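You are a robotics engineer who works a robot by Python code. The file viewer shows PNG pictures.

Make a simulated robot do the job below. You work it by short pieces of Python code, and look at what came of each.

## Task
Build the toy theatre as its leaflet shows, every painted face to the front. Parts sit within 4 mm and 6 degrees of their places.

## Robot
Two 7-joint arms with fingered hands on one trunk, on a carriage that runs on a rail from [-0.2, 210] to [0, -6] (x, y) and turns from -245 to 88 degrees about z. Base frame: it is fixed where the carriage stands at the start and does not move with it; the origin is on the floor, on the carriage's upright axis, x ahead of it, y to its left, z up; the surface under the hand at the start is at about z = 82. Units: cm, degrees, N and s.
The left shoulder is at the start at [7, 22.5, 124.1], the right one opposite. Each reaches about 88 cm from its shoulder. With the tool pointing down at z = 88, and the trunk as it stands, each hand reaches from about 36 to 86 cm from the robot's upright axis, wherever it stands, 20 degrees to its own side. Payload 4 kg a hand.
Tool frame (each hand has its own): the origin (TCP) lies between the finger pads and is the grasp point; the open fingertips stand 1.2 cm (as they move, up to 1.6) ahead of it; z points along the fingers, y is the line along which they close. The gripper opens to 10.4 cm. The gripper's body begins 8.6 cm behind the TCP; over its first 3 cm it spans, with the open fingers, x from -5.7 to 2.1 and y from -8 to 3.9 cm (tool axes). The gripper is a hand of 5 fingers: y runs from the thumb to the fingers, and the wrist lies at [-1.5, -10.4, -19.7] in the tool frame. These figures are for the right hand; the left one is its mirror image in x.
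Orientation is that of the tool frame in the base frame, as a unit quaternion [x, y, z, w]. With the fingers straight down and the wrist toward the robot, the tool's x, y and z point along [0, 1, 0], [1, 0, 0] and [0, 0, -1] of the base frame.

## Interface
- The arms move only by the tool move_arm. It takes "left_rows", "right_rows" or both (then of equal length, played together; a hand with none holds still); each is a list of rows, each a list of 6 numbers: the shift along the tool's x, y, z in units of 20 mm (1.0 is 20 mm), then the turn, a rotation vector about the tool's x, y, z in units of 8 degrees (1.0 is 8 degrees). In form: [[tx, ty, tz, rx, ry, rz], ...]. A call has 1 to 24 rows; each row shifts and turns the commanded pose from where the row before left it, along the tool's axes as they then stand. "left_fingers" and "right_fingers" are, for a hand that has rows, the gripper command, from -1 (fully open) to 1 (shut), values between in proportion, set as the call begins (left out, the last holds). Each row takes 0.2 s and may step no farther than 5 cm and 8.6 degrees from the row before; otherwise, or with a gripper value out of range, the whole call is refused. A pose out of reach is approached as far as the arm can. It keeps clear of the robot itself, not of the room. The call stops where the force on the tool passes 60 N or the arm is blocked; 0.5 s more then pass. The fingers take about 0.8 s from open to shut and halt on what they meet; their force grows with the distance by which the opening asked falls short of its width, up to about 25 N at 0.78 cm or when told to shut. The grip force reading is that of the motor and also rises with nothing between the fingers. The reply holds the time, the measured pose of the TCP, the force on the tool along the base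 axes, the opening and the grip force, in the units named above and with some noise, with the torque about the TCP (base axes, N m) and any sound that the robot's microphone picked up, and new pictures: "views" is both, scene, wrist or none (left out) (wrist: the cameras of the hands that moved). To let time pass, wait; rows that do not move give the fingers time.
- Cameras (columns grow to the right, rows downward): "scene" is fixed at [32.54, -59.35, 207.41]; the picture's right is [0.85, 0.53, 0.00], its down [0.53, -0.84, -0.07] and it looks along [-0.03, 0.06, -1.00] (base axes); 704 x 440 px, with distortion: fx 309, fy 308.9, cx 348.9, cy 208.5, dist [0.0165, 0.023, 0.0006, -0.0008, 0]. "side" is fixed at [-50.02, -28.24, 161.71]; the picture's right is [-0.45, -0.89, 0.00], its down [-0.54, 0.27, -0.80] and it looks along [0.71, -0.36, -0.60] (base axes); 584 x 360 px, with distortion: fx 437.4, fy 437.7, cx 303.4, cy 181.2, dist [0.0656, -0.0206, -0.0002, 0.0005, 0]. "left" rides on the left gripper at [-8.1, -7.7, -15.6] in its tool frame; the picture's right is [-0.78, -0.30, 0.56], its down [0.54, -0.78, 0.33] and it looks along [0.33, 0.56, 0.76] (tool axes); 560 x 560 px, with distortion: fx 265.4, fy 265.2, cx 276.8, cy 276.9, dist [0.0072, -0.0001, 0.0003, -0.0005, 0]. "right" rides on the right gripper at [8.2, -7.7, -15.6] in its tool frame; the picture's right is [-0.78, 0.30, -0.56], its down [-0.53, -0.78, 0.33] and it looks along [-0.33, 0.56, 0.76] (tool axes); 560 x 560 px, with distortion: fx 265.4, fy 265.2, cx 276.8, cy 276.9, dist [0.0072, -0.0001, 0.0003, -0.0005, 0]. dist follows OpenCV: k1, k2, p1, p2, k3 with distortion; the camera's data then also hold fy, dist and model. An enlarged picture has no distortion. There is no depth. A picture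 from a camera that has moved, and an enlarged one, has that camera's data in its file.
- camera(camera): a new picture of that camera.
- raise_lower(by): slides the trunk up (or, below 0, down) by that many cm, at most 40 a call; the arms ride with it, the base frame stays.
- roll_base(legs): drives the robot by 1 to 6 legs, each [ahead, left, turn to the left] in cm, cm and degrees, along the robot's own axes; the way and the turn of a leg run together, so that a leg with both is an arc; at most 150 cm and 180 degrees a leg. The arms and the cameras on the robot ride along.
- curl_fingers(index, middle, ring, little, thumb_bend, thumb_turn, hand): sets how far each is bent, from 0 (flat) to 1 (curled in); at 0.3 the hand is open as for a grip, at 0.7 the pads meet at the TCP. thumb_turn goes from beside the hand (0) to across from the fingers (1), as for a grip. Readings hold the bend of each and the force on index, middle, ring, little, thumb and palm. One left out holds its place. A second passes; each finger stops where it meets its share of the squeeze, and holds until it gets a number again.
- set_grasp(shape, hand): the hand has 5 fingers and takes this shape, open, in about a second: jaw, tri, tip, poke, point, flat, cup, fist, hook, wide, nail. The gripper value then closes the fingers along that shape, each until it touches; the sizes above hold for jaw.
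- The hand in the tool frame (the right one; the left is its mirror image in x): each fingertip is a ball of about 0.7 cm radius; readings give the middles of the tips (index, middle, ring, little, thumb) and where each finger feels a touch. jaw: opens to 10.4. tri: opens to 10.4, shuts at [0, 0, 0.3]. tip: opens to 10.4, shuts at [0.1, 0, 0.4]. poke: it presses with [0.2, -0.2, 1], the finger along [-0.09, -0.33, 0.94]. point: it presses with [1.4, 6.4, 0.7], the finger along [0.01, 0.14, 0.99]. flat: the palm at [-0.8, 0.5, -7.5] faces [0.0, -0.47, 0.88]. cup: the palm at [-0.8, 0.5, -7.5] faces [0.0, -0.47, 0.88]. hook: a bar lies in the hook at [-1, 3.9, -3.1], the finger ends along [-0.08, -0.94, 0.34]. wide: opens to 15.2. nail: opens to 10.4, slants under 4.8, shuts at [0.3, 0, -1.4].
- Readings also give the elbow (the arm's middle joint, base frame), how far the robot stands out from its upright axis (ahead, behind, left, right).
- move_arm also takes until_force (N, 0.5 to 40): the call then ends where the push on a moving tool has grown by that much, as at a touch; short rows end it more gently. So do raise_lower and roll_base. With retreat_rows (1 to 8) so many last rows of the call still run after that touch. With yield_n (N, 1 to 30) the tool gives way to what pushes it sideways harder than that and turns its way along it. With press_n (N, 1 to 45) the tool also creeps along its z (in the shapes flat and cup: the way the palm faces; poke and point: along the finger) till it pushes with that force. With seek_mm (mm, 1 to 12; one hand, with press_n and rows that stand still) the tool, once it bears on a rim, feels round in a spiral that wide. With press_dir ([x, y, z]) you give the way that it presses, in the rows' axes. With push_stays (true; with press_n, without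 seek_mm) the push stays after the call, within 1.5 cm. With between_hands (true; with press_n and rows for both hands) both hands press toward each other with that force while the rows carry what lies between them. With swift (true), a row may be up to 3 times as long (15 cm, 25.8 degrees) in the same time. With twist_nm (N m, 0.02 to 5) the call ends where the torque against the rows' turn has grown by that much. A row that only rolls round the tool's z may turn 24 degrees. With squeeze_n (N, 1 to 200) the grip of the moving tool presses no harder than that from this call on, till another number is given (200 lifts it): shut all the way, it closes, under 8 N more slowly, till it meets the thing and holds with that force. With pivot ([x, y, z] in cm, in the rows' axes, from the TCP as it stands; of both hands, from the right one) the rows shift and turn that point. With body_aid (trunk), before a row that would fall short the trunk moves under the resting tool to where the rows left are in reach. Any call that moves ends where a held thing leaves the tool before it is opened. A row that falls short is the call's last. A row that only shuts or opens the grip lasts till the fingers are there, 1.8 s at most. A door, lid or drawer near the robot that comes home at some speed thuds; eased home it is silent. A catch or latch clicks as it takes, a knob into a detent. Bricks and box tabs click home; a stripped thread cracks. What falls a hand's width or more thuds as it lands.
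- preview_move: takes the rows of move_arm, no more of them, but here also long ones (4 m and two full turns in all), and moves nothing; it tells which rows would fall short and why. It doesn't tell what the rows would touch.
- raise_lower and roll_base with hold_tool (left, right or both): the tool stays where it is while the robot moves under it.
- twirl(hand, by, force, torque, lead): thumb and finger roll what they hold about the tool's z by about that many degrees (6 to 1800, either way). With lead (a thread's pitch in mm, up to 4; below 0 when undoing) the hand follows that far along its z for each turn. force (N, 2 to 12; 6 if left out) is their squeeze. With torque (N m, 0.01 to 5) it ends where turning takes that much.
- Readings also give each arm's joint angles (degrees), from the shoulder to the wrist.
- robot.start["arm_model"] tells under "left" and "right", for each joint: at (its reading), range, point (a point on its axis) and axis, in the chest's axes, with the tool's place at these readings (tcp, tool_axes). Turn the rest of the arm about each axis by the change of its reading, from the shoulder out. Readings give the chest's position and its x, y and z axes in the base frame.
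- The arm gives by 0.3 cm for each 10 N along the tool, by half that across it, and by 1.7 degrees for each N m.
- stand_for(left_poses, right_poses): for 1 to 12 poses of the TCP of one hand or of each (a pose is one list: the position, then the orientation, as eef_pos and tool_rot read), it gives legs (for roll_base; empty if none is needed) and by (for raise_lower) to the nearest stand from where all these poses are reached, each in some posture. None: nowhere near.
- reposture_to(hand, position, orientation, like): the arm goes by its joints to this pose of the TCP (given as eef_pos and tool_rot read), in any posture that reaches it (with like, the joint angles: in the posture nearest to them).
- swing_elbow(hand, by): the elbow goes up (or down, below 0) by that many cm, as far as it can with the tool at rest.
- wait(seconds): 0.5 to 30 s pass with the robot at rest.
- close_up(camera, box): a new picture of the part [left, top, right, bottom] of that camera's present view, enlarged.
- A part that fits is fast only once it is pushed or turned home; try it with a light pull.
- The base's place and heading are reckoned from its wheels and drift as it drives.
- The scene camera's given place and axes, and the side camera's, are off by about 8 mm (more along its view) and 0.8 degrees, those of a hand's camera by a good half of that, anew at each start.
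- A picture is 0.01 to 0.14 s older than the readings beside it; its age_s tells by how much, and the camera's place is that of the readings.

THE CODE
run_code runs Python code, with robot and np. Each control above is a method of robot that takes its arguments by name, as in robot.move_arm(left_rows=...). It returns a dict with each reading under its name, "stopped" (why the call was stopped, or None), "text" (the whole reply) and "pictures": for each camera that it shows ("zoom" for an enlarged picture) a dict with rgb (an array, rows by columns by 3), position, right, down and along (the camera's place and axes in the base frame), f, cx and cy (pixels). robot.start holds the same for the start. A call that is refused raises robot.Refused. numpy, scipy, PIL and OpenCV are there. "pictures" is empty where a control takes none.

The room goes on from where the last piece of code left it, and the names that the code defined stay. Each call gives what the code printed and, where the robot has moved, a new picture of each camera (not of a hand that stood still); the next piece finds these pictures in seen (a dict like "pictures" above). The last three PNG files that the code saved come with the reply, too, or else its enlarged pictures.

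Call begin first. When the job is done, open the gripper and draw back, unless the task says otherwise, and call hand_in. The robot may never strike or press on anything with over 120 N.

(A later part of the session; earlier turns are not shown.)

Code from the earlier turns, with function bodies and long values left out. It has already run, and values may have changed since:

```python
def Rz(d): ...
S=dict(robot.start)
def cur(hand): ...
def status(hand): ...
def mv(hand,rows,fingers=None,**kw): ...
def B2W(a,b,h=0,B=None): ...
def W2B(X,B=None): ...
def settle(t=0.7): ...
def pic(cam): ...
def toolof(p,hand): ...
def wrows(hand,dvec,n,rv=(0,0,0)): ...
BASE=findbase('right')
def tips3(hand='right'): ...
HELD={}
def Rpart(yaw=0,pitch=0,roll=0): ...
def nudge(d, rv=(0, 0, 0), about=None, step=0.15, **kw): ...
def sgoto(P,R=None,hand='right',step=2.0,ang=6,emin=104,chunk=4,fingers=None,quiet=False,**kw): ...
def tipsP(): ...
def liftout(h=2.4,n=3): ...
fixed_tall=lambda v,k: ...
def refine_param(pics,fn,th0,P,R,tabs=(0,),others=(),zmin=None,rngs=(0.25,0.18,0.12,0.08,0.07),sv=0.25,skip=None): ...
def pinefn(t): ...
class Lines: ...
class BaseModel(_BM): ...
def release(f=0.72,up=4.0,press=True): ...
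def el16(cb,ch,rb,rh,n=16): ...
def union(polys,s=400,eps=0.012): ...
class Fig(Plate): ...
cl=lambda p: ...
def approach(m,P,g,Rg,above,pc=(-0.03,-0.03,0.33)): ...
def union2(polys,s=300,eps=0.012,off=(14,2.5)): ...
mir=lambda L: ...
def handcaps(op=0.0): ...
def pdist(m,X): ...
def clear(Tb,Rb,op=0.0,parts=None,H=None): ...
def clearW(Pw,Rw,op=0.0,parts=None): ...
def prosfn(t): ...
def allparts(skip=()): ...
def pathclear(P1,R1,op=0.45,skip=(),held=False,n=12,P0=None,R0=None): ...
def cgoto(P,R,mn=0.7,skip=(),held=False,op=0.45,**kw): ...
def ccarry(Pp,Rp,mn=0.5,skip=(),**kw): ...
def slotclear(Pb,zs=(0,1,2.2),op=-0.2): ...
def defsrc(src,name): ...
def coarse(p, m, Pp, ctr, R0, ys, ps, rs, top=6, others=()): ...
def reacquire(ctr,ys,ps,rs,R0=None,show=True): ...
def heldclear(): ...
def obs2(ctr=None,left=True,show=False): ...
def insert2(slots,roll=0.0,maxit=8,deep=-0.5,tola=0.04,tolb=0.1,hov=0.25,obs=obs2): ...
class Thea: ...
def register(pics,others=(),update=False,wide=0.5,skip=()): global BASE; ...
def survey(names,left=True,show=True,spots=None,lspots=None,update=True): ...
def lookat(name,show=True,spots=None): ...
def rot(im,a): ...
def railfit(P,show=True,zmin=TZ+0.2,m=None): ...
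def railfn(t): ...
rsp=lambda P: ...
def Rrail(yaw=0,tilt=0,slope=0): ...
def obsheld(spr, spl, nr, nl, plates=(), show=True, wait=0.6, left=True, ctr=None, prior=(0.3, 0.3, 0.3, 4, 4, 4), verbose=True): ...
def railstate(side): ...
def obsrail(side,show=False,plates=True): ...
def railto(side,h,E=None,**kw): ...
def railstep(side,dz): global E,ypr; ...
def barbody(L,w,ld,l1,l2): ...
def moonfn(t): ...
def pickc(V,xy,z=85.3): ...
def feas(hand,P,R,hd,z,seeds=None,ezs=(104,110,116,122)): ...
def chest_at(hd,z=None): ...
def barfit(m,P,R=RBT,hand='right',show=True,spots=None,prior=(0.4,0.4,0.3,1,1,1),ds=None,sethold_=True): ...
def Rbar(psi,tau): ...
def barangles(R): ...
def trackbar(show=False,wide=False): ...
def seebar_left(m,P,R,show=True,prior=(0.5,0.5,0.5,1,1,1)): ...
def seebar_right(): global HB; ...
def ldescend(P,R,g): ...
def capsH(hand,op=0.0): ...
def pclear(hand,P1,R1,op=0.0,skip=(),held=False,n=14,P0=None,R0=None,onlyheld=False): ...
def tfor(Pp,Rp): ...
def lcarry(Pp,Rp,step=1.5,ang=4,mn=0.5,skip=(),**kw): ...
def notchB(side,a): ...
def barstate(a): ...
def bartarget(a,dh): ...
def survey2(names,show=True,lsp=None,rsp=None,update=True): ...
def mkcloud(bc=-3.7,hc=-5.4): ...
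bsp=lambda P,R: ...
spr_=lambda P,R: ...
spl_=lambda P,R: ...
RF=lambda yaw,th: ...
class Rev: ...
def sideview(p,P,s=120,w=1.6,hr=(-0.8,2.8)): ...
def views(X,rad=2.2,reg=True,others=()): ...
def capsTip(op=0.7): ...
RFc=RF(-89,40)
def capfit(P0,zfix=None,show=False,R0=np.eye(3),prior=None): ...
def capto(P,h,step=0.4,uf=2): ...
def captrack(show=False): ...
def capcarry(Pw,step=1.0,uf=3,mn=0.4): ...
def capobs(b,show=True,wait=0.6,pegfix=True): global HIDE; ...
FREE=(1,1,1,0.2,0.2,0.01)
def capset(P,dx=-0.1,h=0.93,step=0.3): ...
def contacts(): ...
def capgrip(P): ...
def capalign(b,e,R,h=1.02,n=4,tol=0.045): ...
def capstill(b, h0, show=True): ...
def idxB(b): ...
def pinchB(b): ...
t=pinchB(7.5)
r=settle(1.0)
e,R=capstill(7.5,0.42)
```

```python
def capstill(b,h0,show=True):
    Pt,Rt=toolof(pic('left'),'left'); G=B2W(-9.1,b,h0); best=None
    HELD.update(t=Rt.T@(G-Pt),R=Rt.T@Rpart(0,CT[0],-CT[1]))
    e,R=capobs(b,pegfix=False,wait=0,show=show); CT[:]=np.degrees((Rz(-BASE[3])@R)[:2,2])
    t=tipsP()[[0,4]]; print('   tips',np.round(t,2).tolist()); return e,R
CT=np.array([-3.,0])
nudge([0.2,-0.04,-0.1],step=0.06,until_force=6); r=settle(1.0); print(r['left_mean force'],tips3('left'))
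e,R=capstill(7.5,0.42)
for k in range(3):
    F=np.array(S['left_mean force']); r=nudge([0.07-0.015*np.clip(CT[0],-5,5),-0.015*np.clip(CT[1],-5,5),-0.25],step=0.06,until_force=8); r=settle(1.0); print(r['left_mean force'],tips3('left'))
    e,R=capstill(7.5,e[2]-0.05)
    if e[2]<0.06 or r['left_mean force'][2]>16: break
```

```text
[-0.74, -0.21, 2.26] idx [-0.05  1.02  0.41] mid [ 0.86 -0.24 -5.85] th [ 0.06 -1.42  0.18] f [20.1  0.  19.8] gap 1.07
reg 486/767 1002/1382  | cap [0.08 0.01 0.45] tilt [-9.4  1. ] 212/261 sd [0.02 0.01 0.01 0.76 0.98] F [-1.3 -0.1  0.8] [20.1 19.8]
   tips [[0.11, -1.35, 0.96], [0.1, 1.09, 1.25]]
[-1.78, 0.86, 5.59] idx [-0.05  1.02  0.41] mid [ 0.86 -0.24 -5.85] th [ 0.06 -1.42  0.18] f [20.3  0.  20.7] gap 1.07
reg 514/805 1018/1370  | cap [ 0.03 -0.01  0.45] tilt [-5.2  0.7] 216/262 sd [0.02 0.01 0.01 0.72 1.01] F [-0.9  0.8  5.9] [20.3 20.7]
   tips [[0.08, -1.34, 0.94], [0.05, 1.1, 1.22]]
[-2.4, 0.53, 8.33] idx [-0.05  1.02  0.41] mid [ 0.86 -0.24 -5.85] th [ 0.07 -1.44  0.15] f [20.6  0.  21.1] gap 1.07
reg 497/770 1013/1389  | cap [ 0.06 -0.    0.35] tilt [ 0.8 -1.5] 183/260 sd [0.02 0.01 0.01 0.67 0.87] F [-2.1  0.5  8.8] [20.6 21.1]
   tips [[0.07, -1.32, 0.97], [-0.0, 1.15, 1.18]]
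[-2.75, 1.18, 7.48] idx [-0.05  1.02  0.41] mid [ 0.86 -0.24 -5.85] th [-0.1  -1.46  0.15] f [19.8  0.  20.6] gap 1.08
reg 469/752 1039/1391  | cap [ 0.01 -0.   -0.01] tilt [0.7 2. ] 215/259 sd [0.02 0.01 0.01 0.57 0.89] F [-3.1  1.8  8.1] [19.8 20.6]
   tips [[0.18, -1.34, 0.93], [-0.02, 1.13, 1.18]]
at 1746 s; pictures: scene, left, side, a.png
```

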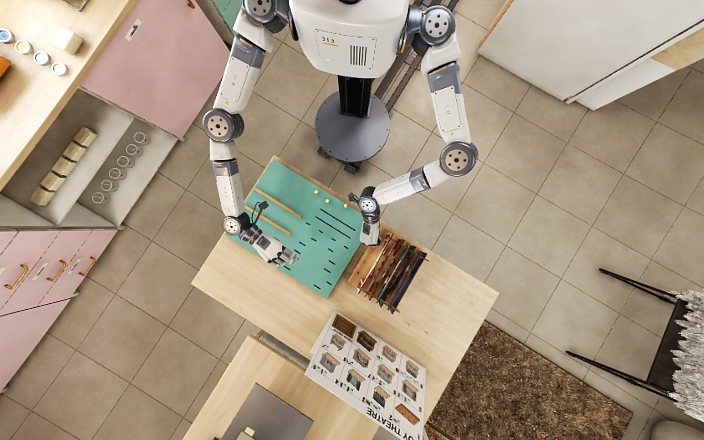

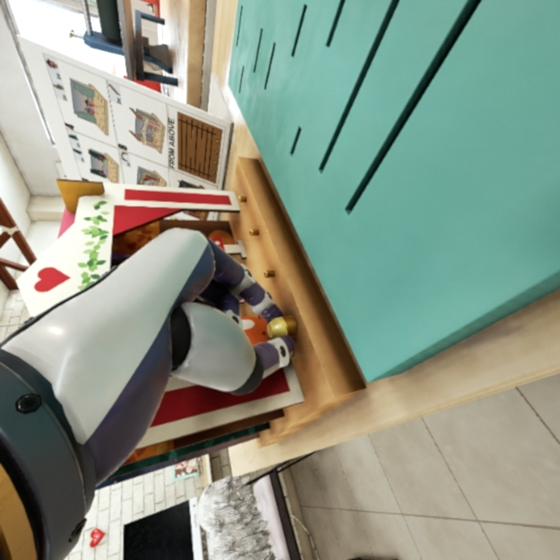

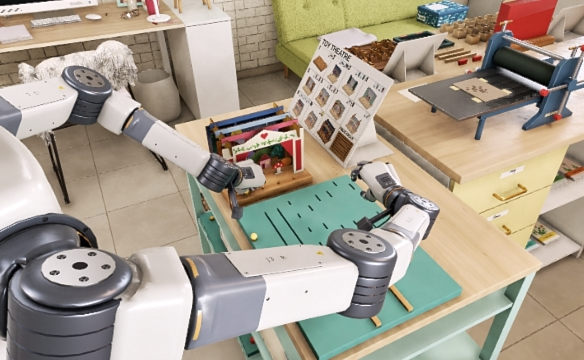

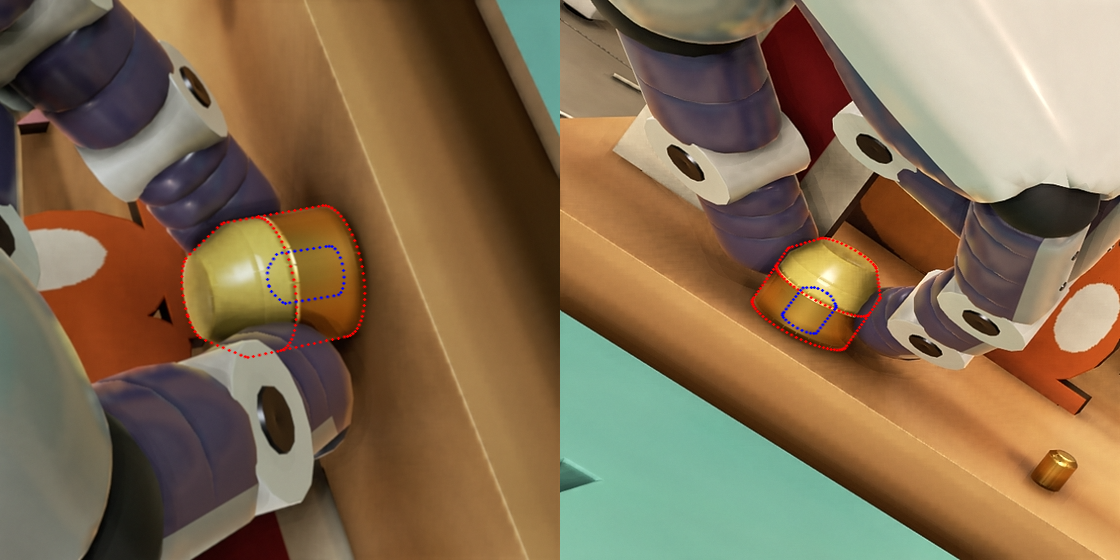

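```python
def caprelease(b):
    F=np.array(S['left_mean force']); nudge([0.03*F[0]-0.008*F[2],0.02*F[1],0.022*F[2]],step=0.1); r=settle(0.6); print(r['left_mean force'])
    mv('left',[[0]*6]*5,fingers=0.52,squeeze_n=10); settle(0.5); print(tips3('left'),status('left'))
    mv('left',wrows('left',[-0.8,0,2.8],8),until_force=2.5); settle(0.5)
    CT[:]=0; return capstill(b,0.0)
e,R=caprelease(7.5)
```

```text
[-1.93, 1.32, 5.99]
idx [-0.05  2.04  0.46] mid [ 0.8  -0.42 -4.74] th [-0.06 -2.12  0.18] f [0.  0.  0.1] gap 2.75 left p=[ 43.6  -57.82  85.73] F=[-0.4 -0.7  0.4] M=[ 0.01  0.   -0.02] gap=2.75 ff=0.0 q=[  77.   28. -116.   84.   21.  -63.   59.]
reg 595/957 1011/1380  | cap [ 0.06 -0.01  0.01] tilt [-1.8  1.9] 249/262 sd [0.01 0.01 0.01 0.71 1.  ] F [-0.4  0.3 -0.5] [0. 0.]
   tips [[-0.38, -2.46, 3.47], [-0.55, 1.69, 3.83]]
at 1753 s; pictures: scene, left, side, a.png
```

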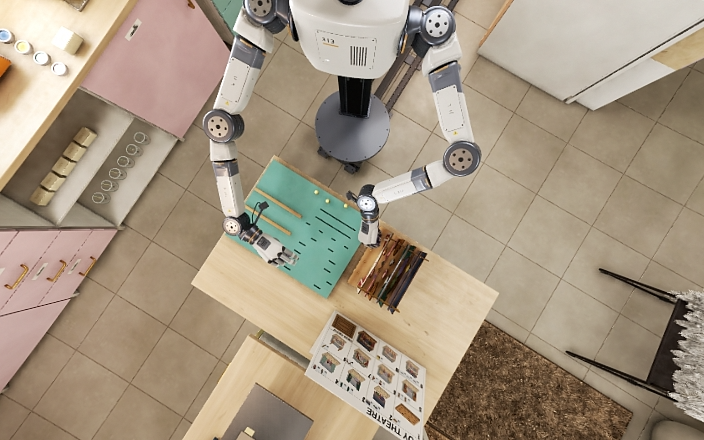

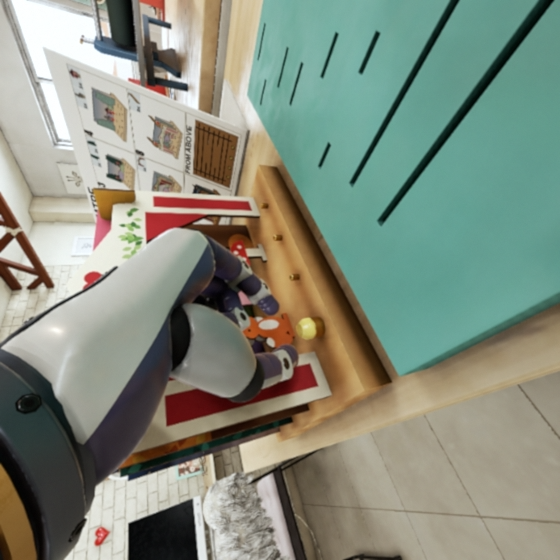

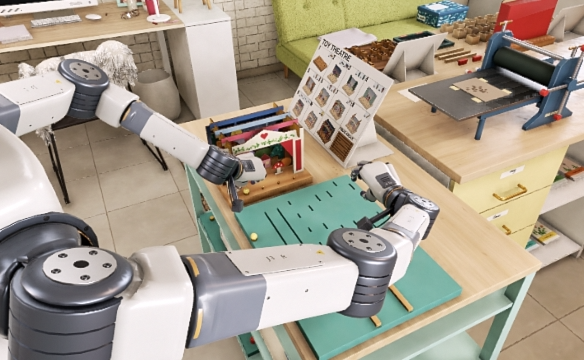

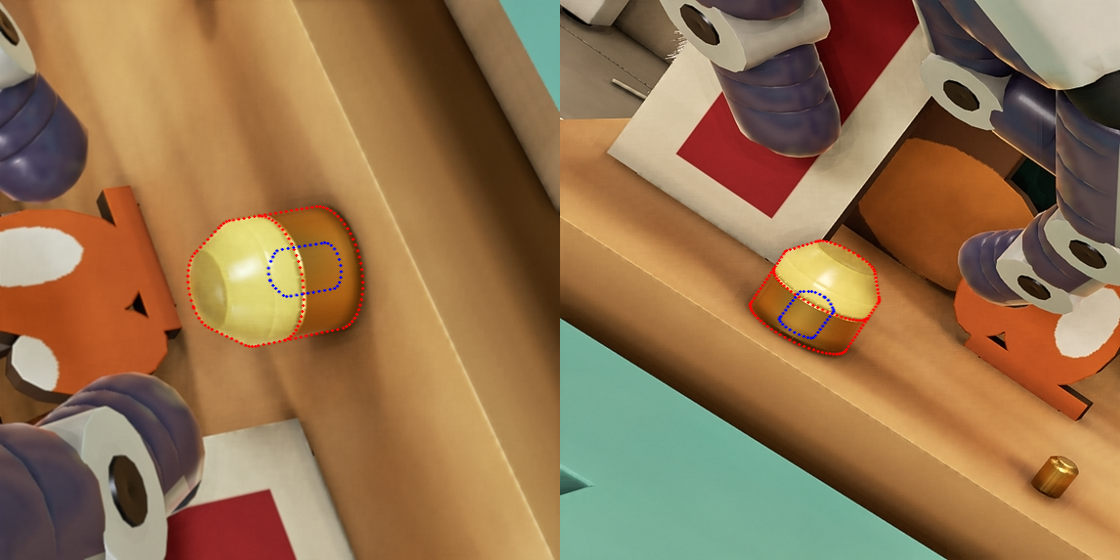

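```python
def capfetch(xy):
    p0,R0=cur('left')
    sgoto([min(p0[0],39),p0[1],89.3],RFc,hand='left',step=1.2,ang=3,chunk=8,quiet=True,until_force=4)
    sgoto([xy[0]-0.5,xy[1],89.3],RFc,hand='left',step=1.8,ang=3,chunk=8,fingers=0.42,until_force=4); settle(0.5)
    P=capfit([xy[0],xy[1],84.3],84.3); P=capfit(P,None,prior=FREE)
    capset(P,dx=0,h=2.6); P=capfit(P,None,prior=FREE,show=True); return P
P=capfetch((25.6,-52.6))
```

```text
left p=[ 25.23 -52.64  89.22] F=[-0.4  0.5  1.1] M=[-0.01 -0.03 -0.01] gap=3.15 ff=0.1 q=[  75.   12. -113.   99.   23.  -93.   67.] elbow [40.75, -31.38, 118.2] err 0.16 0.2
cap [ 25.81 -52.71  84.3 ] inl 125/130 tips [[-0.41, -2.33, 4.74], [-0.7, 2.19, 4.94]]
cap [ 25.73 -52.67  84.35] inl 125/130 tips [[-0.32, -2.36, 4.68], [-0.61, 2.15, 4.89]]
cap [ 25.76 -52.58  84.32] inl 126/130 tips [[0.08, -2.39, 2.5], [-0.21, 2.13, 2.71]]
at 1765 s; pictures: scene, left, side, a.png
```

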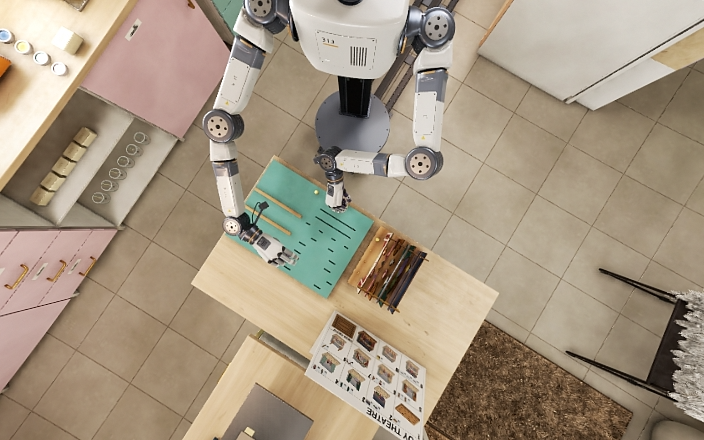

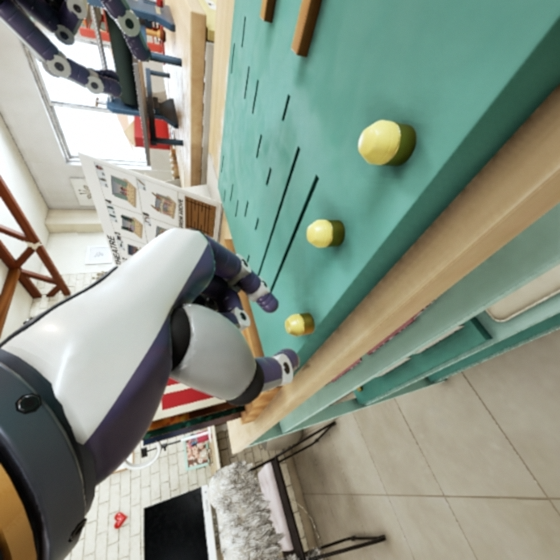

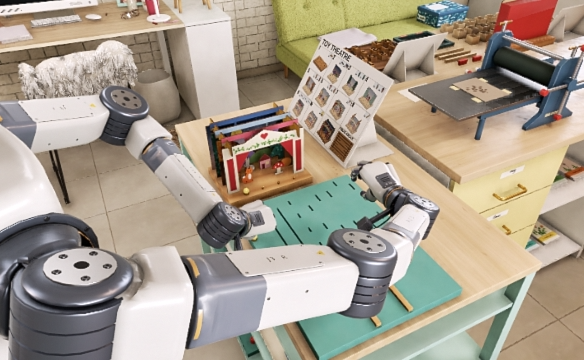

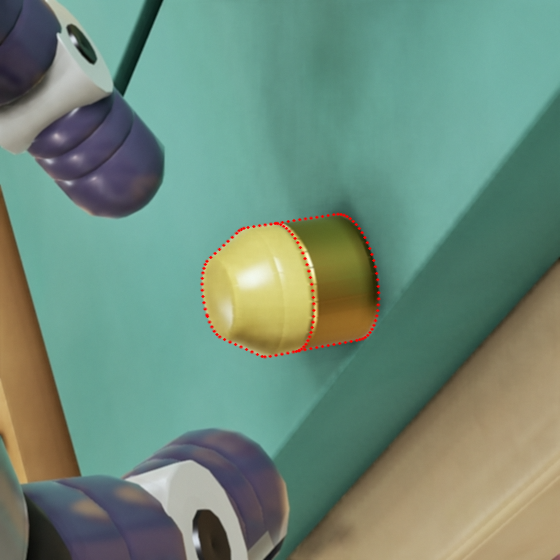

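```python
def capgrip(P,dx=0.0,h=1.03,sq=18):
    for k in range(4):
        capset(P,dx=dx,h=h); P=capfit(P,None,prior=FREE); t=tipsP()[[0,4]].mean(0)
        if abs(t[0]-dx)<0.07 and abs(t[2]-h)<0.09 and abs(t[1]+0.15)<0.2: break
    mv('left',[[0]*6]*6,fingers=1.0,squeeze_n=5); settle(0.5); print(tips3('left'),contacts())
    mv('left',[[0]*6]*3,fingers=1.0,squeeze_n=sq)
    for i in range(2): settle(0.5); print(tips3('left'),contacts())
    return captrack()
P,R=capgrip(P)
mv('left',wrows('left',[0,-0.5,1.3],5),until_force=4); settle(0.6); P,R=captrack(True); print(contacts(),contacts())
```

```text
cap [ 25.77 -52.67  84.2 ] inl 130/131 tips [[0.15, -2.41, 0.86], [-0.14, 2.11, 1.09]]
idx [-0.14  0.96  0.43] mid [ 0.86 -0.2  -5.66] th [-0.05 -1.66  0.32] f [4.2 0.1 4.1] gap 1.41 [[-0.19, 0.44, 0.07], [-0.18, -0.6, 0.03]]
idx [-0.06  0.86  0.32] mid [ 0.82 -0.16 -5.83] th [ 0.02 -1.51  0.21] f [16.1  0.  15.7] gap 0.95 [[0.01, 0.28, 0.06], [-0.07, -0.51, -0.06]]
idx [-0.06  0.86  0.32] mid [ 0.82 -0.16 -5.83] th [ 0.02 -1.51  0.21] f [16.2  0.  15.7] gap 0.95 [[-0.02, 0.24, 0.04], [-0.05, -0.42, -0.05]]
cap [ 25.89 -52.52  84.18] tilt [-5.8 -0.6] inl 58/59 tips [[-0.02, -1.16, 0.98], [-0.06, 1.21, 1.11]] [16.2 15.7] [0.12 0.06 0.05 1.45 1.31]
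cap [ 26.05 -52.96  85.61] tilt [-6.9 -0.8] inl 48/48 tips [[-0.08, -1.14, 1.02], [-0.12, 1.23, 1.14]] [16.1 15.7] [0.13 0.07 0.06 1.59 1.32]
[[-0.09, 0.17, 0.04], [-0.07, -0.58, -0.14]] [[-0.09, 0.17, 0.04], [-0.07, -0.58, -0.14]]
at 1774 s; pictures: scene, left, side, a.png
```

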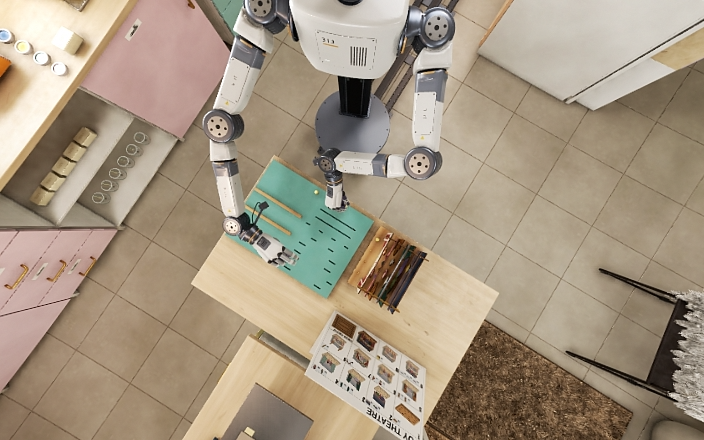

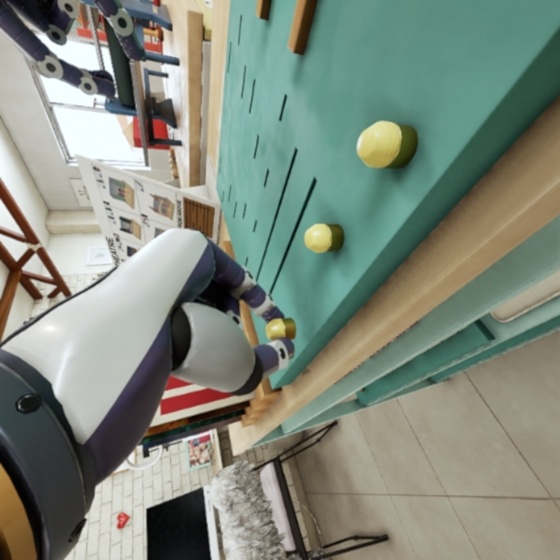

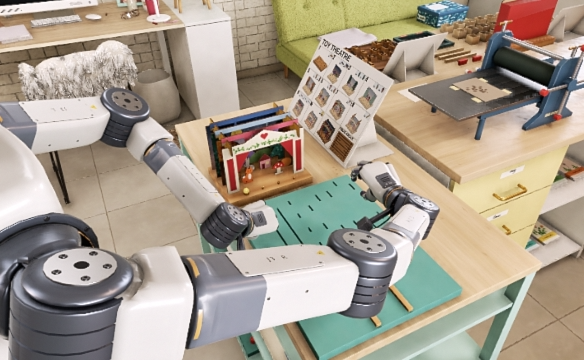

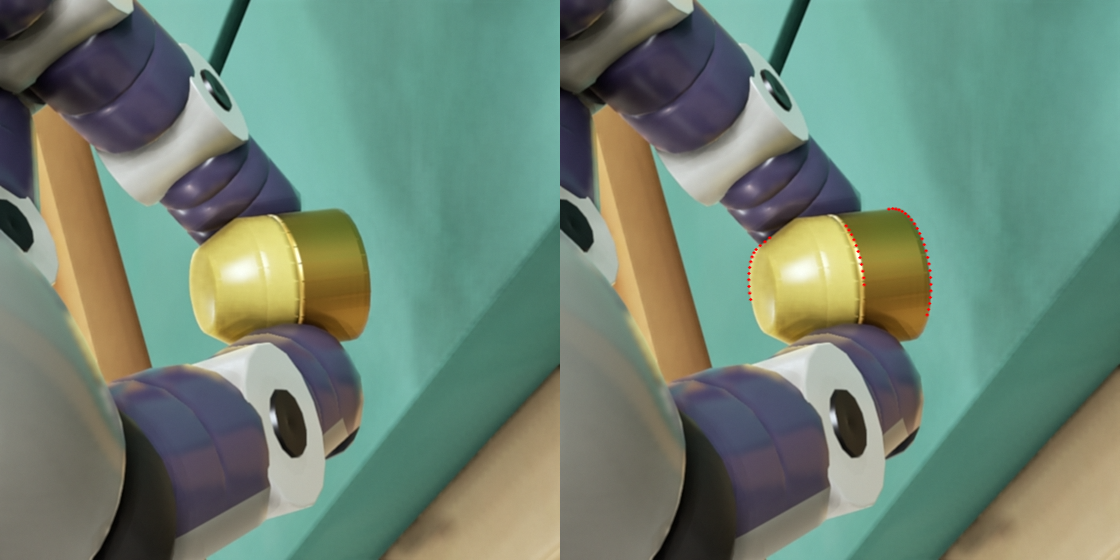

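```python
def capalign(b,e,R,h=1.02,n=5,tol=0.045,lmin=35):
    for k in range(n):
        t=np.degrees((Rz(-BASE[3])@R)[:2,2]); lean=np.degrees(np.arcsin(cur('left')[1][0,2]))
        ry=float(np.clip(-t[0],lean-47,lean-lmin)) if abs(t[0])>1.3 else 0.0; rx=float(np.clip(t[1],-4,4)) if abs(t[1])>1.8 else 0.0
        hh=h if np.abs(e[:2]).max()<0.25 and abs(ry)<3 else h+0.3
        nudge([-e[0],-e[1],hh-e[2]],rv=(rx,ry,0),about=HELD['P'],step=0.2,until_force=2.5)
        e,R=capobs(b,show=False)
        if np.abs(e[:2]).max()<tol and e[2]<h+0.15: break
    return e,R
capcarry([27,-55,87.5]); capcarry(B2W(-12,2.5,3.0),step=1.5); capcarry(B2W(-9.1,2.5,2.0),step=0.6)
P,R=captrack(); e,R=capobs(2.5,show=False)
e,R=capalign(2.5,e,R,lmin=32); print(contacts(),np.round(tipsP()[[0,4]],2).tolist()); e,R=capobs(2.5,wait=0)
```

```text
clear (1.34, 'floor', 0)
left p=[ 26.67 -55.35  88.79] F=[0.  0.9 0.5] M=[-0.03  0.01  0.05] gap=0.94 ff=18.1 q=[  75.   11. -113.   93.   24.  -88.   65.] elbow [40.69, -31.53, 118.33] err 0.07 0.3
clear (3.23, 'floor', 0)
left p=[ 40.38 -62.8   89.02] F=[ 0.8 -0.3 -0.3] M=[-0.02 -0.02  0.01] gap=0.93 ff=18.5 q=[  78.   19. -113.   77.   25.  -66.   54.] elbow [44.46, -29.51, 120.14] err 0.24 0.3
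clear (2.26, 'floor', 0)
left p=[ 43.4  -62.94  87.68] F=[-0.2  0.1  0.2] M=[0.   0.   0.04] gap=0.93 ff=17.9 q=[  77.   21. -112.   74.   24.  -61.   53.] elbow [45.31, -28.28, 119.44] err 0.17 0.4
cap [ 43.66 -62.84  86.31] tilt [-5.1  0.1] inl 50/50 tips [[-0.03, -1.1, 1.05], [-0.26, 1.16, 1.14]] [16.4 16.2] [0.12 0.06 0.06 1.75 1.32]
reg 548/760 937/1280  peg 42/42 (-0.00,-0.00) peg 41/41 (0.02,-0.00) | cap [-0.13 -0.19  1.99] tilt [-4.5 -0.5] 217/261 sd [0.02 0.01 0.01 0.71 0.82] F [0.2 0.1 0.1] [16.4 16.2]
reg 438/647 916/1305  peg 31/31 (0.00,-0.01) peg 34/38 (0.00,-0.10) | cap [-0.08  0.03  1.47] tilt [-0.3 -1.7] 169/259 sd [0.02 0.01 0.01 0.73 0.98] F [0.3 1.  0.3] [16.3 16.2]
reg 423/600 888/1229  peg 21/22 (-0.00,-0.01) peg 20/24 (-0.01,-0.00) | cap [-0.04  0.02  0.99] tilt [ 1.1 -1.8] 221/260 sd [0.02 0.01 0.01 0.64 0.86] F [ 0.4  0.3 -0.7] [16.5 16.3]
[[0.05, 0.26, -0.09], [-0.07, -0.5, 0.03]] [[0.14, -1.2, 0.97], [0.06, 1.1, 0.94]]
reg 419/607 880/1225  peg 20/20 (-0.00,-0.01) peg 19/22 (-0.01,0.00) | cap [-0.04  0.03  0.99] tilt [ 1.1 -2. ] 214/260 sd [0.02 0.01 0.01 0.65 0.87] F [ 0.4  0.3 -0.7] [16.5 16.3]
at 1789 s; pictures: scene, left, side, a.png
```

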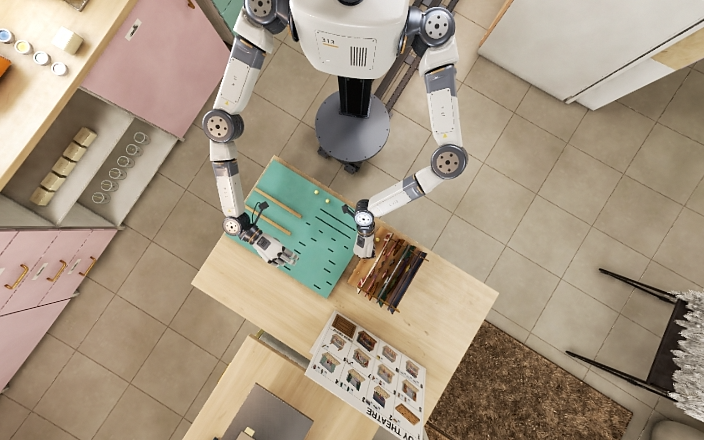

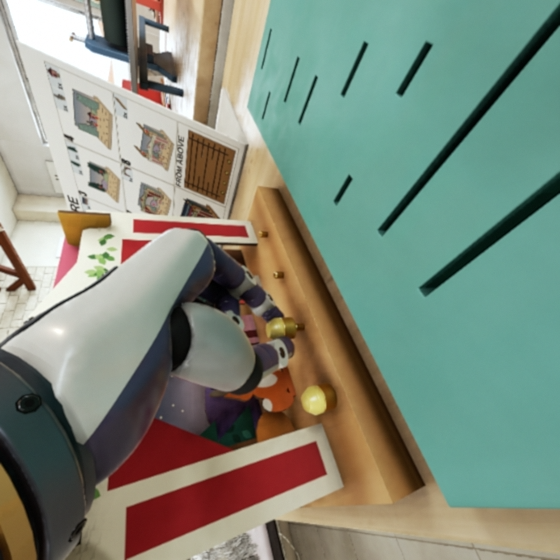

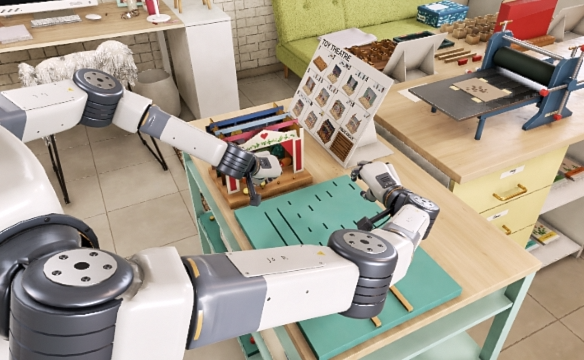

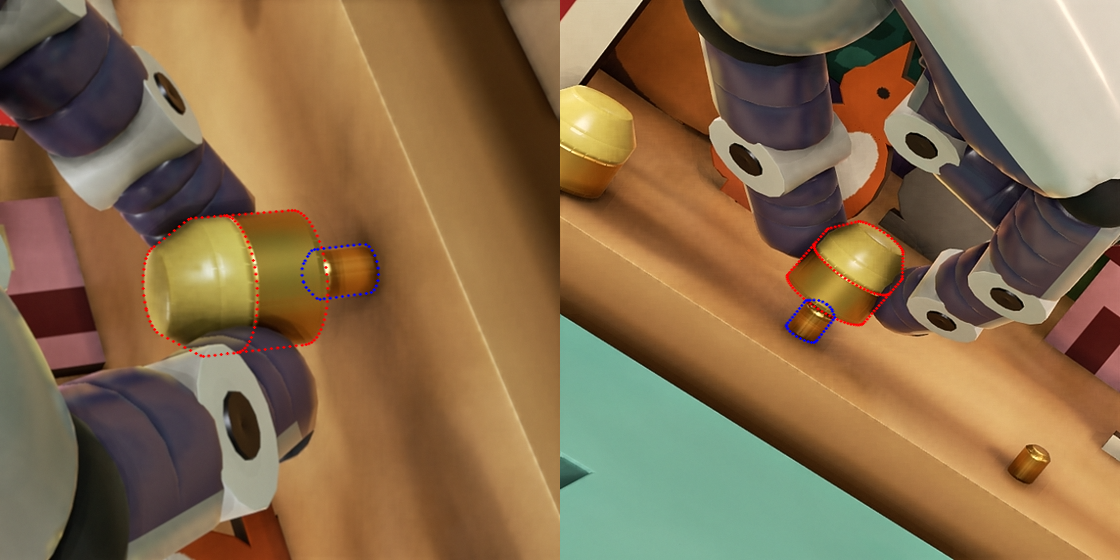

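```python
def cappress(b,e):
    nudge([0.04-e[0],-e[1],0.55-e[2]],step=0.06,until_force=3.5); r=settle(1.0); print(r['left_mean force'])
    e,R=capobs(b,pegfix=False,wait=0,show=False); CT[:]=np.degrees((Rz(-BASE[3])@R)[:2,2])
    if e[2]>0.72 or np.abs(e[:2]-[0.04,0]).max()>0.13: print('not engaged'); return e,R
    for k in range(7):
        F=np.array(S['left_mean force'])
        r=nudge([0.045-0.014*np.clip(CT[0],-6,6)+0.015*np.clip(F[0],-3,3),-0.012*np.clip(CT[1],-6,6)+0.015*np.clip(F[1],-3,3),-0.22],step=0.06,until_force=8); r=settle(1.0); print(r['left_mean force'],tips3('left'))
        e,R=capstill(b,max(0,e[2]-0.1))
        if (e[2]<0.05 and r['left_mean force'][2]>9) or r['left_mean force'][2]>15 or np.abs(CT).max()>12 or tipsP()[[0,4],2].min()+e[2]<0.72: break
    return e,R
e,R=cappress(2.5,e)
```

```text
[0.13, -0.29, 1.69]
reg 399/599 855/1195  | cap [ 0.1  -0.01  0.64] tilt [ 1.6 -1.1] 216/260 sd [0.02 0.01 0.01 0.67 0.9 ] F [ 0.8 -0.5  2.5] [16.5 16.4]
[0.06, 0.63, 4.58] idx [-0.06  0.86  0.32] mid [ 0.82 -0.16 -5.83] th [ 0.01 -1.37  0.22] f [16.6  0.1 17. ] gap 0.89
reg 377/582 847/1162  | cap [ 0.1  -0.01  0.57] tilt [ 4.2 -0.3] 205/259 sd [0.02 0.01 0.01 0.69 0.88] F [0.7 1.1 4.6] [16.6 17. ]
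   tips [[0.12, -1.2, 0.87], [0.12, 1.03, 0.96]]
[0.78, 0.55, 5.26] idx [-0.06  0.86  0.32] mid [ 0.82 -0.16 -5.83] th [ 0.01 -1.37  0.22] f [16.7  0.  17.1] gap 0.89
reg 397/596 869/1163  | cap [ 0.09 -0.01  0.56] tilt [ 6.  -0.6] 214/260 sd [0.02 0.01 0.01 0.72 0.84] F [0.5 0.1 5.4] [16.7 17.1]
   tips [[0.1, -1.2, 0.85], [0.1, 1.03, 0.93]]
[0.31, 1.31, 7.17] idx [-0.06  0.86  0.32] mid [ 0.82 -0.16 -5.83] th [ 0.11 -1.35  0.11] f [16.4  0.1 17.9] gap 0.89
reg 382/578 838/1127  | cap [ 0.09 -0.03  0.44] tilt [ 7.8 -0.9] 218/260 sd [0.02 0.01 0.01 0.76 0.82] F [0.6 1.4 7.2] [16.4 17.9]
   tips [[0.07, -1.2, 0.81], [0.06, 1.02, 1.02]]
[1.04, 0.69, 8.96] idx [-0.06  0.86  0.32] mid [ 0.82 -0.16 -5.83] th [ 0.11 -1.35  0.11] f [16.3  0.  16.5] gap 0.89
reg 393/608 832/1117  | cap [ 0.11 -0.03  0.36] tilt [ 7.5 -4.6] 211/259 sd [0.02 0.01 0.01 0.72 0.83] F [1.8 0.7 9. ] [16.3 16.5]
   tips [[0.04, -1.18, 0.78], [0.06, 1.04, 0.85]]
[2.03, -0.45, 9.66] idx [-0.06  0.86  0.32] mid [ 0.82 -0.16 -5.83] th [-0.21 -1.38  0.18] f [17.2  0.1 18.2] gap 0.94
reg 385/583 859/1156  | cap [ 0.16 -0.06  0.21] tilt [ 1.  -0.3] 206/260 sd [0.02 0.01 0.01 0.73 0.86] F [ 1.5 -0.1  9.5] [17.2 18.2]
   tips [[0.07, -1.14, 0.71], [-0.13, 1.1, 0.7]]
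[0.2, 0.44, 12.03] idx [-0.06  0.86  0.32] mid [ 0.82 -0.16 -5.83] th [-0.03 -1.45  0.17] f [18.5  0.1 20.7] gap 0.95
reg 390/593 848/1140  | cap [ 0.13 -0.05  0.2 ] tilt [ 2.1 -0.5] 212/260 sd [0.02 0.01 0.01 0.67 0.85] F [ 1.8  0.9 11.5] [18.5 20.7]
   tips [[0.07, -1.15, 0.68], [0.02, 1.16, 0.77]]
[0.67, 0.92, 15.59] idx [-0.06  0.86  0.32] mid [ 0.82 -0.16 -5.83] th [-0.06 -1.41  0.18] f [21.3  0.  22.2] gap 0.95
reg 388/614 846/1122  | cap [ 0.15 -0.05  0.19] tilt [ 1.4 -0.6] 211/260 sd [0.02 0.01 0.01 0.65 0.84] F [ 1.   0.4 15.4] [21.3 22.2]
   tips [[0.06, -1.16, 0.68], [-0.01, 1.11, 0.73]]
at 1806 s; pictures: scene, left, side, a.png
```

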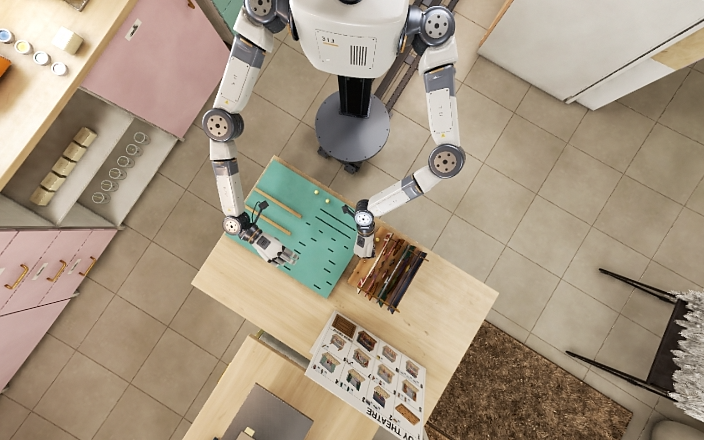

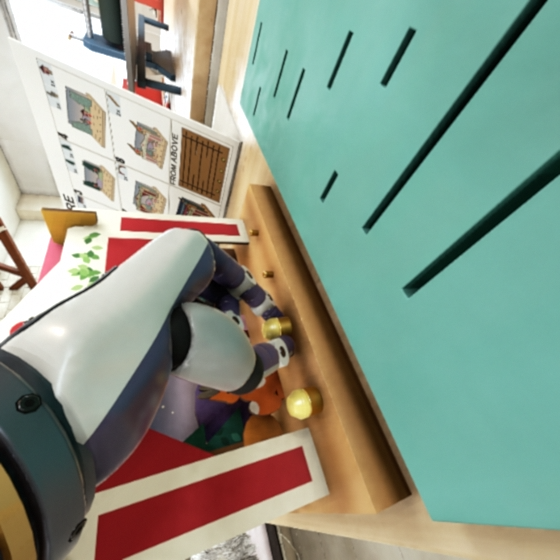

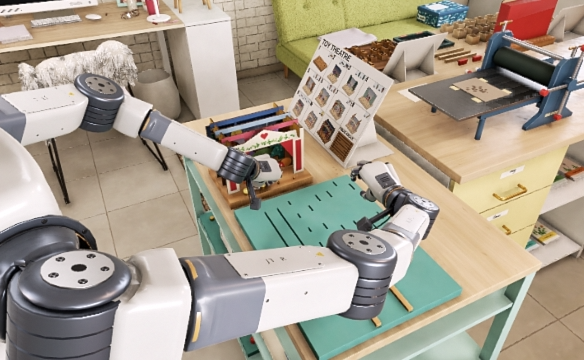

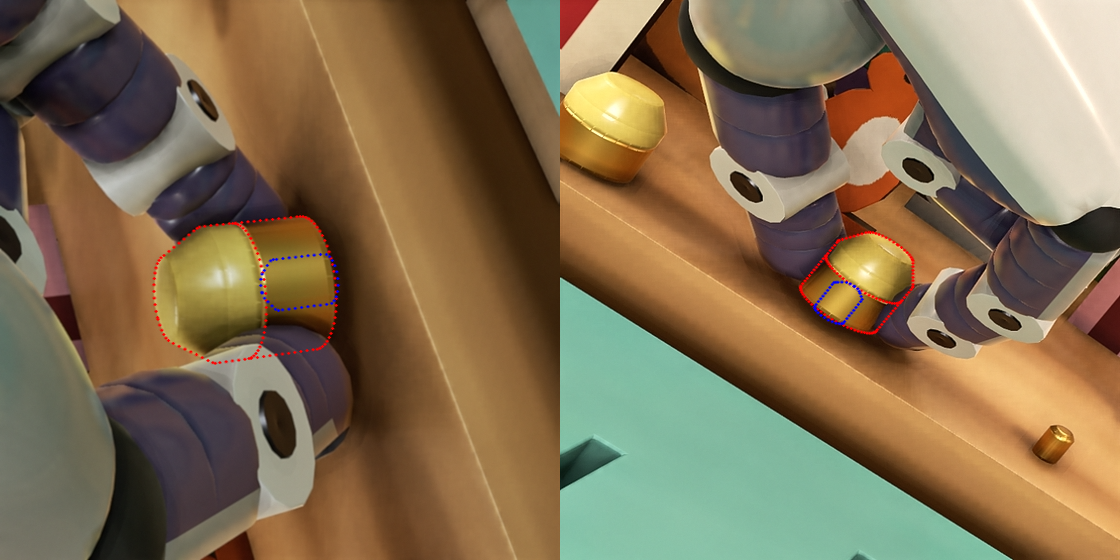

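```python
def capregrip(b,e,h=1.22):
    F=np.array(S['left_mean force']); nudge([0.02*F[0]-0.008*F[2],0.02*F[1],0.035*F[2]],step=0.1); r=settle(0.6); print(r['left_mean force'])
    mv('left',[[0]*6]*5,fingers=0.58); settle(0.5)
    for k in range(3):
        e,R=capstill(b,e[2],show=False); t=pinchB(b); tgt=e+R@[0,0,h]+[-0.02,0,0]; print(t,tgt)
        if np.abs(t-tgt).max()<0.08: break
        nudge(tgt-t,step=0.15,until_force=2.5); settle(0.5)
    mv('left',[[0]*6]*6,fingers=1.0,squeeze_n=5); settle(0.5)
    mv('left',[[0]*6]*4,fingers=1.0,squeeze_n=22); r=settle(1.0); print(tips3('left'),contacts(),r['left_mean force'])
    return capstill(b,e[2])
def cappush(b,e,n=6):
    for k in range(n):
        F=np.array(S['left_mean force'])
        r=nudge([0.03-0.014*np.clip(CT[0],-6,6)+0.02*np.clip(F[0],-3,3),-0.012*np.clip(CT[1],-6,6)+0.02*np.clip(F[1],-3,3),-0.22],step=0.06,until_force=8); r=settle(1.0); print(r['left_mean force'],tips3('left'))
        e,R=capstill(b,max(0,e[2]-0.1))
        if (e[2]<0.05 and r['left_mean force'][2]>9) or r['left_mean force'][2]>14 or np.abs(CT).max()>12 or tipsP()[[0,4],2].min()+e[2]<0.9: break
    return e,R
e,R=capregrip(2.5,e)
e,R=cappush(2.5,e)
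```

```text
[1.44, -1.69, 7.12]
reg 372/579 828/1120  | cap [ 0.1  -0.01  0.2 ] tilt [ 2.7 -2.5] 252/260 sd [0.01 0.   0.01 0.59 0.78] F [-0.5  0.2  0.1] [0.  0.3]
   tips [[0.26, -2.03, 0.89], [0.21, 1.59, 0.73]]
[ 0.37 -0.12  0.98] [ 0.14 -0.06  1.41]
STOPPED: stopped in row 2 (left hand): the force on the tool changed by as much as was asked; the commanded pose now lies on the row's line, as far along as the tool got
reg 365/613 821/1103  | cap [ 0.08 -0.01  0.2 ] tilt [ 0.9 -2.3] 253/261 sd [0.02 0.01 0.01 0.62 0.88] F [ 0.2 -1.3  2.7] [2.1 0.5]
   tips [[-0.13, -1.97, 0.65], [-0.19, 1.69, 0.68]]
[-0.07 -0.03  0.86] [ 0.08 -0.06  1.42]
STOPPED: stopped in row 4 (left hand): the held thing left the tool; the commanded pose is now the measured one
reg 354/551 822/1119  | cap [ 0.08 -0.02  0.21] tilt [ 1.3 -1.7] 258/260 sd [0.02 0.01 0.01 0.6  0.85] F [-0.4  0.9 -0.7] [0.1 0. ]
   tips [[0.14, -1.99, 0.9], [0.08, 1.66, 0.94]]
[ 0.22 -0.06  1.13] [ 0.09 -0.05  1.43]
idx [-0.09  1.19  0.23] mid [ 0.88 -0.21 -5.97] th [-0.04 -1.23  0.3 ] f [20.2  0.  20.6] gap 1.13 [[0.05, 0.44, -0.11], [0.07, -0.49, -0.0]] [-0.13, 0.58, 0.02]
reg 395/586 837/1155  | cap [ 0.09 -0.01  0.22] tilt [-0.1 -2.6] 216/261 sd [0.02 0.01 0.01 0.69 0.94] F [-0.1  0.6  0.4] [20.2 20.6]
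   tips [[-0.15, -1.37, 1.35], [-0.06, 1.04, 1.21]]
[0.23, 0.66, 3.35] idx [-0.09  1.19  0.23] mid [ 0.88 -0.21 -5.97] th [ 0.07 -1.22  0.27] f [20.4  0.  21.4] gap 1.13
reg 404/623 830/1130  | cap [ 0.12 -0.01  0.21] tilt [-0.7 -2.9] 215/261 sd [0.02 0.01 0.01 0.7  0.91] F [0.8 0.7 3.3] [20.4 21.4]
   tips [[-0.19, -1.36, 1.31], [-0.03, 1.05, 1.24]]
[0.03, -0.08, 5.07] idx [-0.09  1.19  0.23] mid [ 0.88 -0.21 -5.97] th [ 0.01 -1.21  0.25] f [21.   0.  21.2] gap 1.13
reg 396/610 828/1137  | cap [ 0.08 -0.01  0.2 ] tilt [ 0.6 -1.9] 213/261 sd [0.02 0.01 0.01 0.7  0.9 ] F [0.2 0.  4.8] [21.  21.2]
   tips [[-0.14, -1.35, 1.29], [-0.03, 1.05, 1.24]]
[0.22, 0.35, 7.59] idx [-0.23  1.22  0.42] mid [ 0.88 -0.21 -5.97] th [ 0.03 -1.27  0.25] f [20.4  0.  21.2] gap 1.13
reg 392/607 858/1155  | cap [0.09 0.   0.11] tilt [ 0.3 -3.6] 219/261 sd [0.02 0.01 0.01 0.7  0.91] F [0.2 0.2 7. ] [20.4 21.2]
   tips [[-0.16, -1.38, 1.06], [-0.03, 1.12, 1.18]]
[0.05, 0.79, 10.1] idx [-0.23  1.22  0.42] mid [ 0.88 -0.21 -5.97] th [ 0.03 -1.27  0.25] f [20.7  0.1 22.2] gap 1.13
reg 388/594 871/1158  | cap [ 0.09 -0.    0.01] tilt [-1.  -2.5] 215/261 sd [0.02 0.01 0.01 0.66 0.89] F [-0.2  1.1  9.7] [20.7 22.2]
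   tips [[-0.14, -1.38, 1.03], [-0.0, 1.12, 1.19]]
at 1829 s; pictures: scene, left, side, a.png
```

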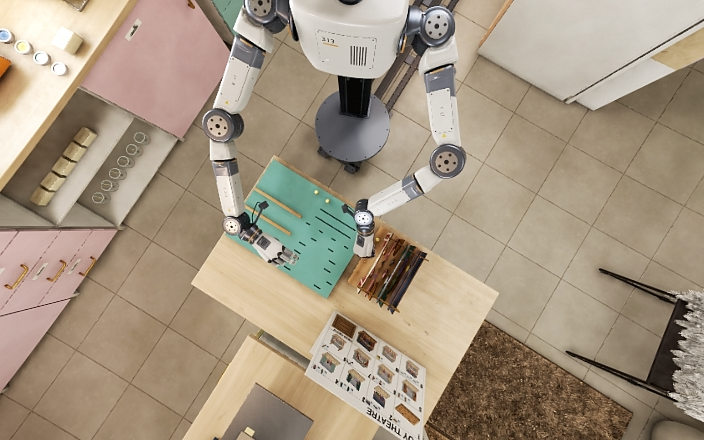

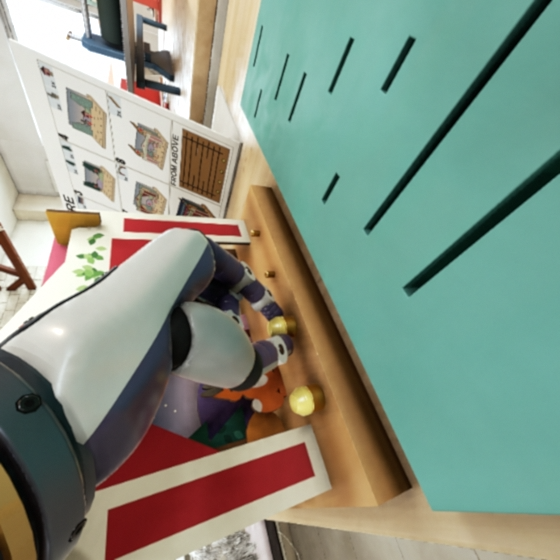

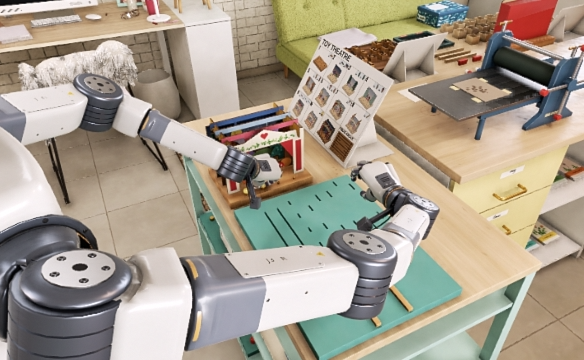

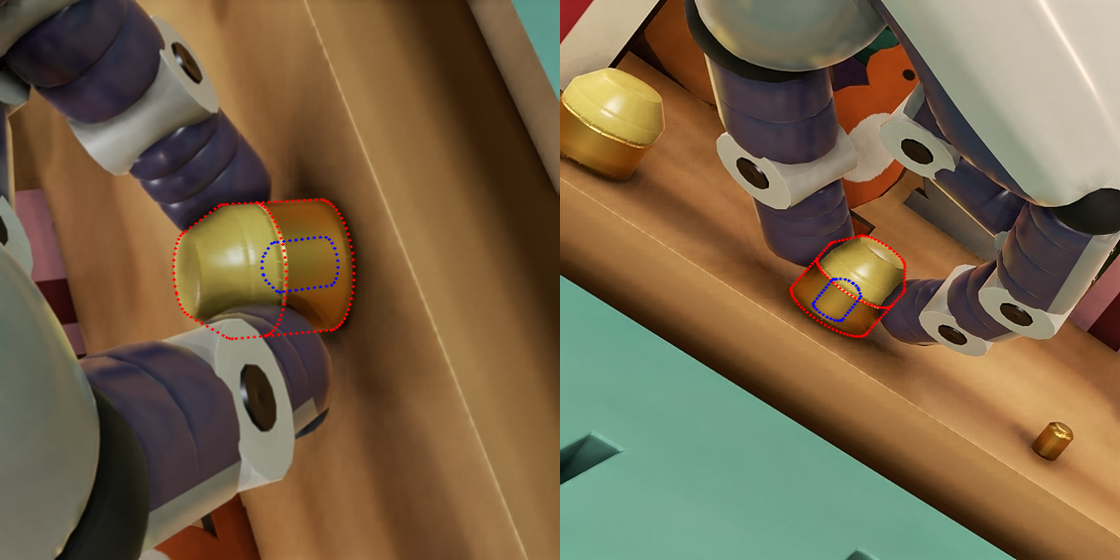

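```python
nudge([0.02,0.05,-0.15],step=0.06,until_force=4); r=settle(1.0); print(r['left_mean force'])
e,R=caprelease(2.5)
p=pic('left')
RFc=RF(-89,44)
p0,_=cur('left'); sgoto([38,p0[1]+2,89.5],RFc,hand='left',step=1.2,ang=3,chunk=8,quiet=True,until_force=4)
P=capfetch((19.2,-54.3))
```

```text
[0.86, -0.17, 11.45]
[1.98, 0.13, 8.53]
idx [0.01 1.97 0.36] mid [ 0.88 -0.3  -4.82] th [-0.03 -2.13  0.33] f [0.  0.1 0. ] gap 2.66 left p=[ 43.65 -62.62  86.02] F=[0.  0.6 0.5] M=[ 0.   -0.02 -0.02] gap=2.66 ff=0.1 q=[  75.   23. -111.   73.   25.  -57.   53.]
reg 465/649 1065/1468  | cap [ 0.08  0.01 -0.  ] tilt [-3.9 -1. ] 255/262 sd [0.02 0.01 0.01 0.64 0.94] F [ 0.1 -0.8 -0.3] [0.  0.1]
   tips [[-0.52, -1.89, 3.61], [-0.57, 2.21, 3.53]]
left p=[ 18.77 -54.43  89.27] F=[ 0.2 -0.2 -0.3] M=[ 0.06  0.04 -0.01] gap=3.05 ff=0.1 q=[  71.   -0. -111.   89.   23.  -99.   65.] elbow [33.95, -33.93, 115.66] err 0.15 0.2
cap [ 18.7  -54.91  84.3 ] inl 128/131 tips [[0.24, -1.7, 4.6], [0.22, 2.81, 4.72]]
cap [ 18.63 -54.87  84.34] inl 128/131 tips [[0.31, -1.74, 4.55], [0.3, 2.77, 4.67]]
cap [ 18.7  -54.85  84.19] inl 129/129 tips [[0.01, -2.39, 2.63], [-0.01, 2.12, 2.74]]
at 1854 s; pictures: scene, left, side, a.png
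```

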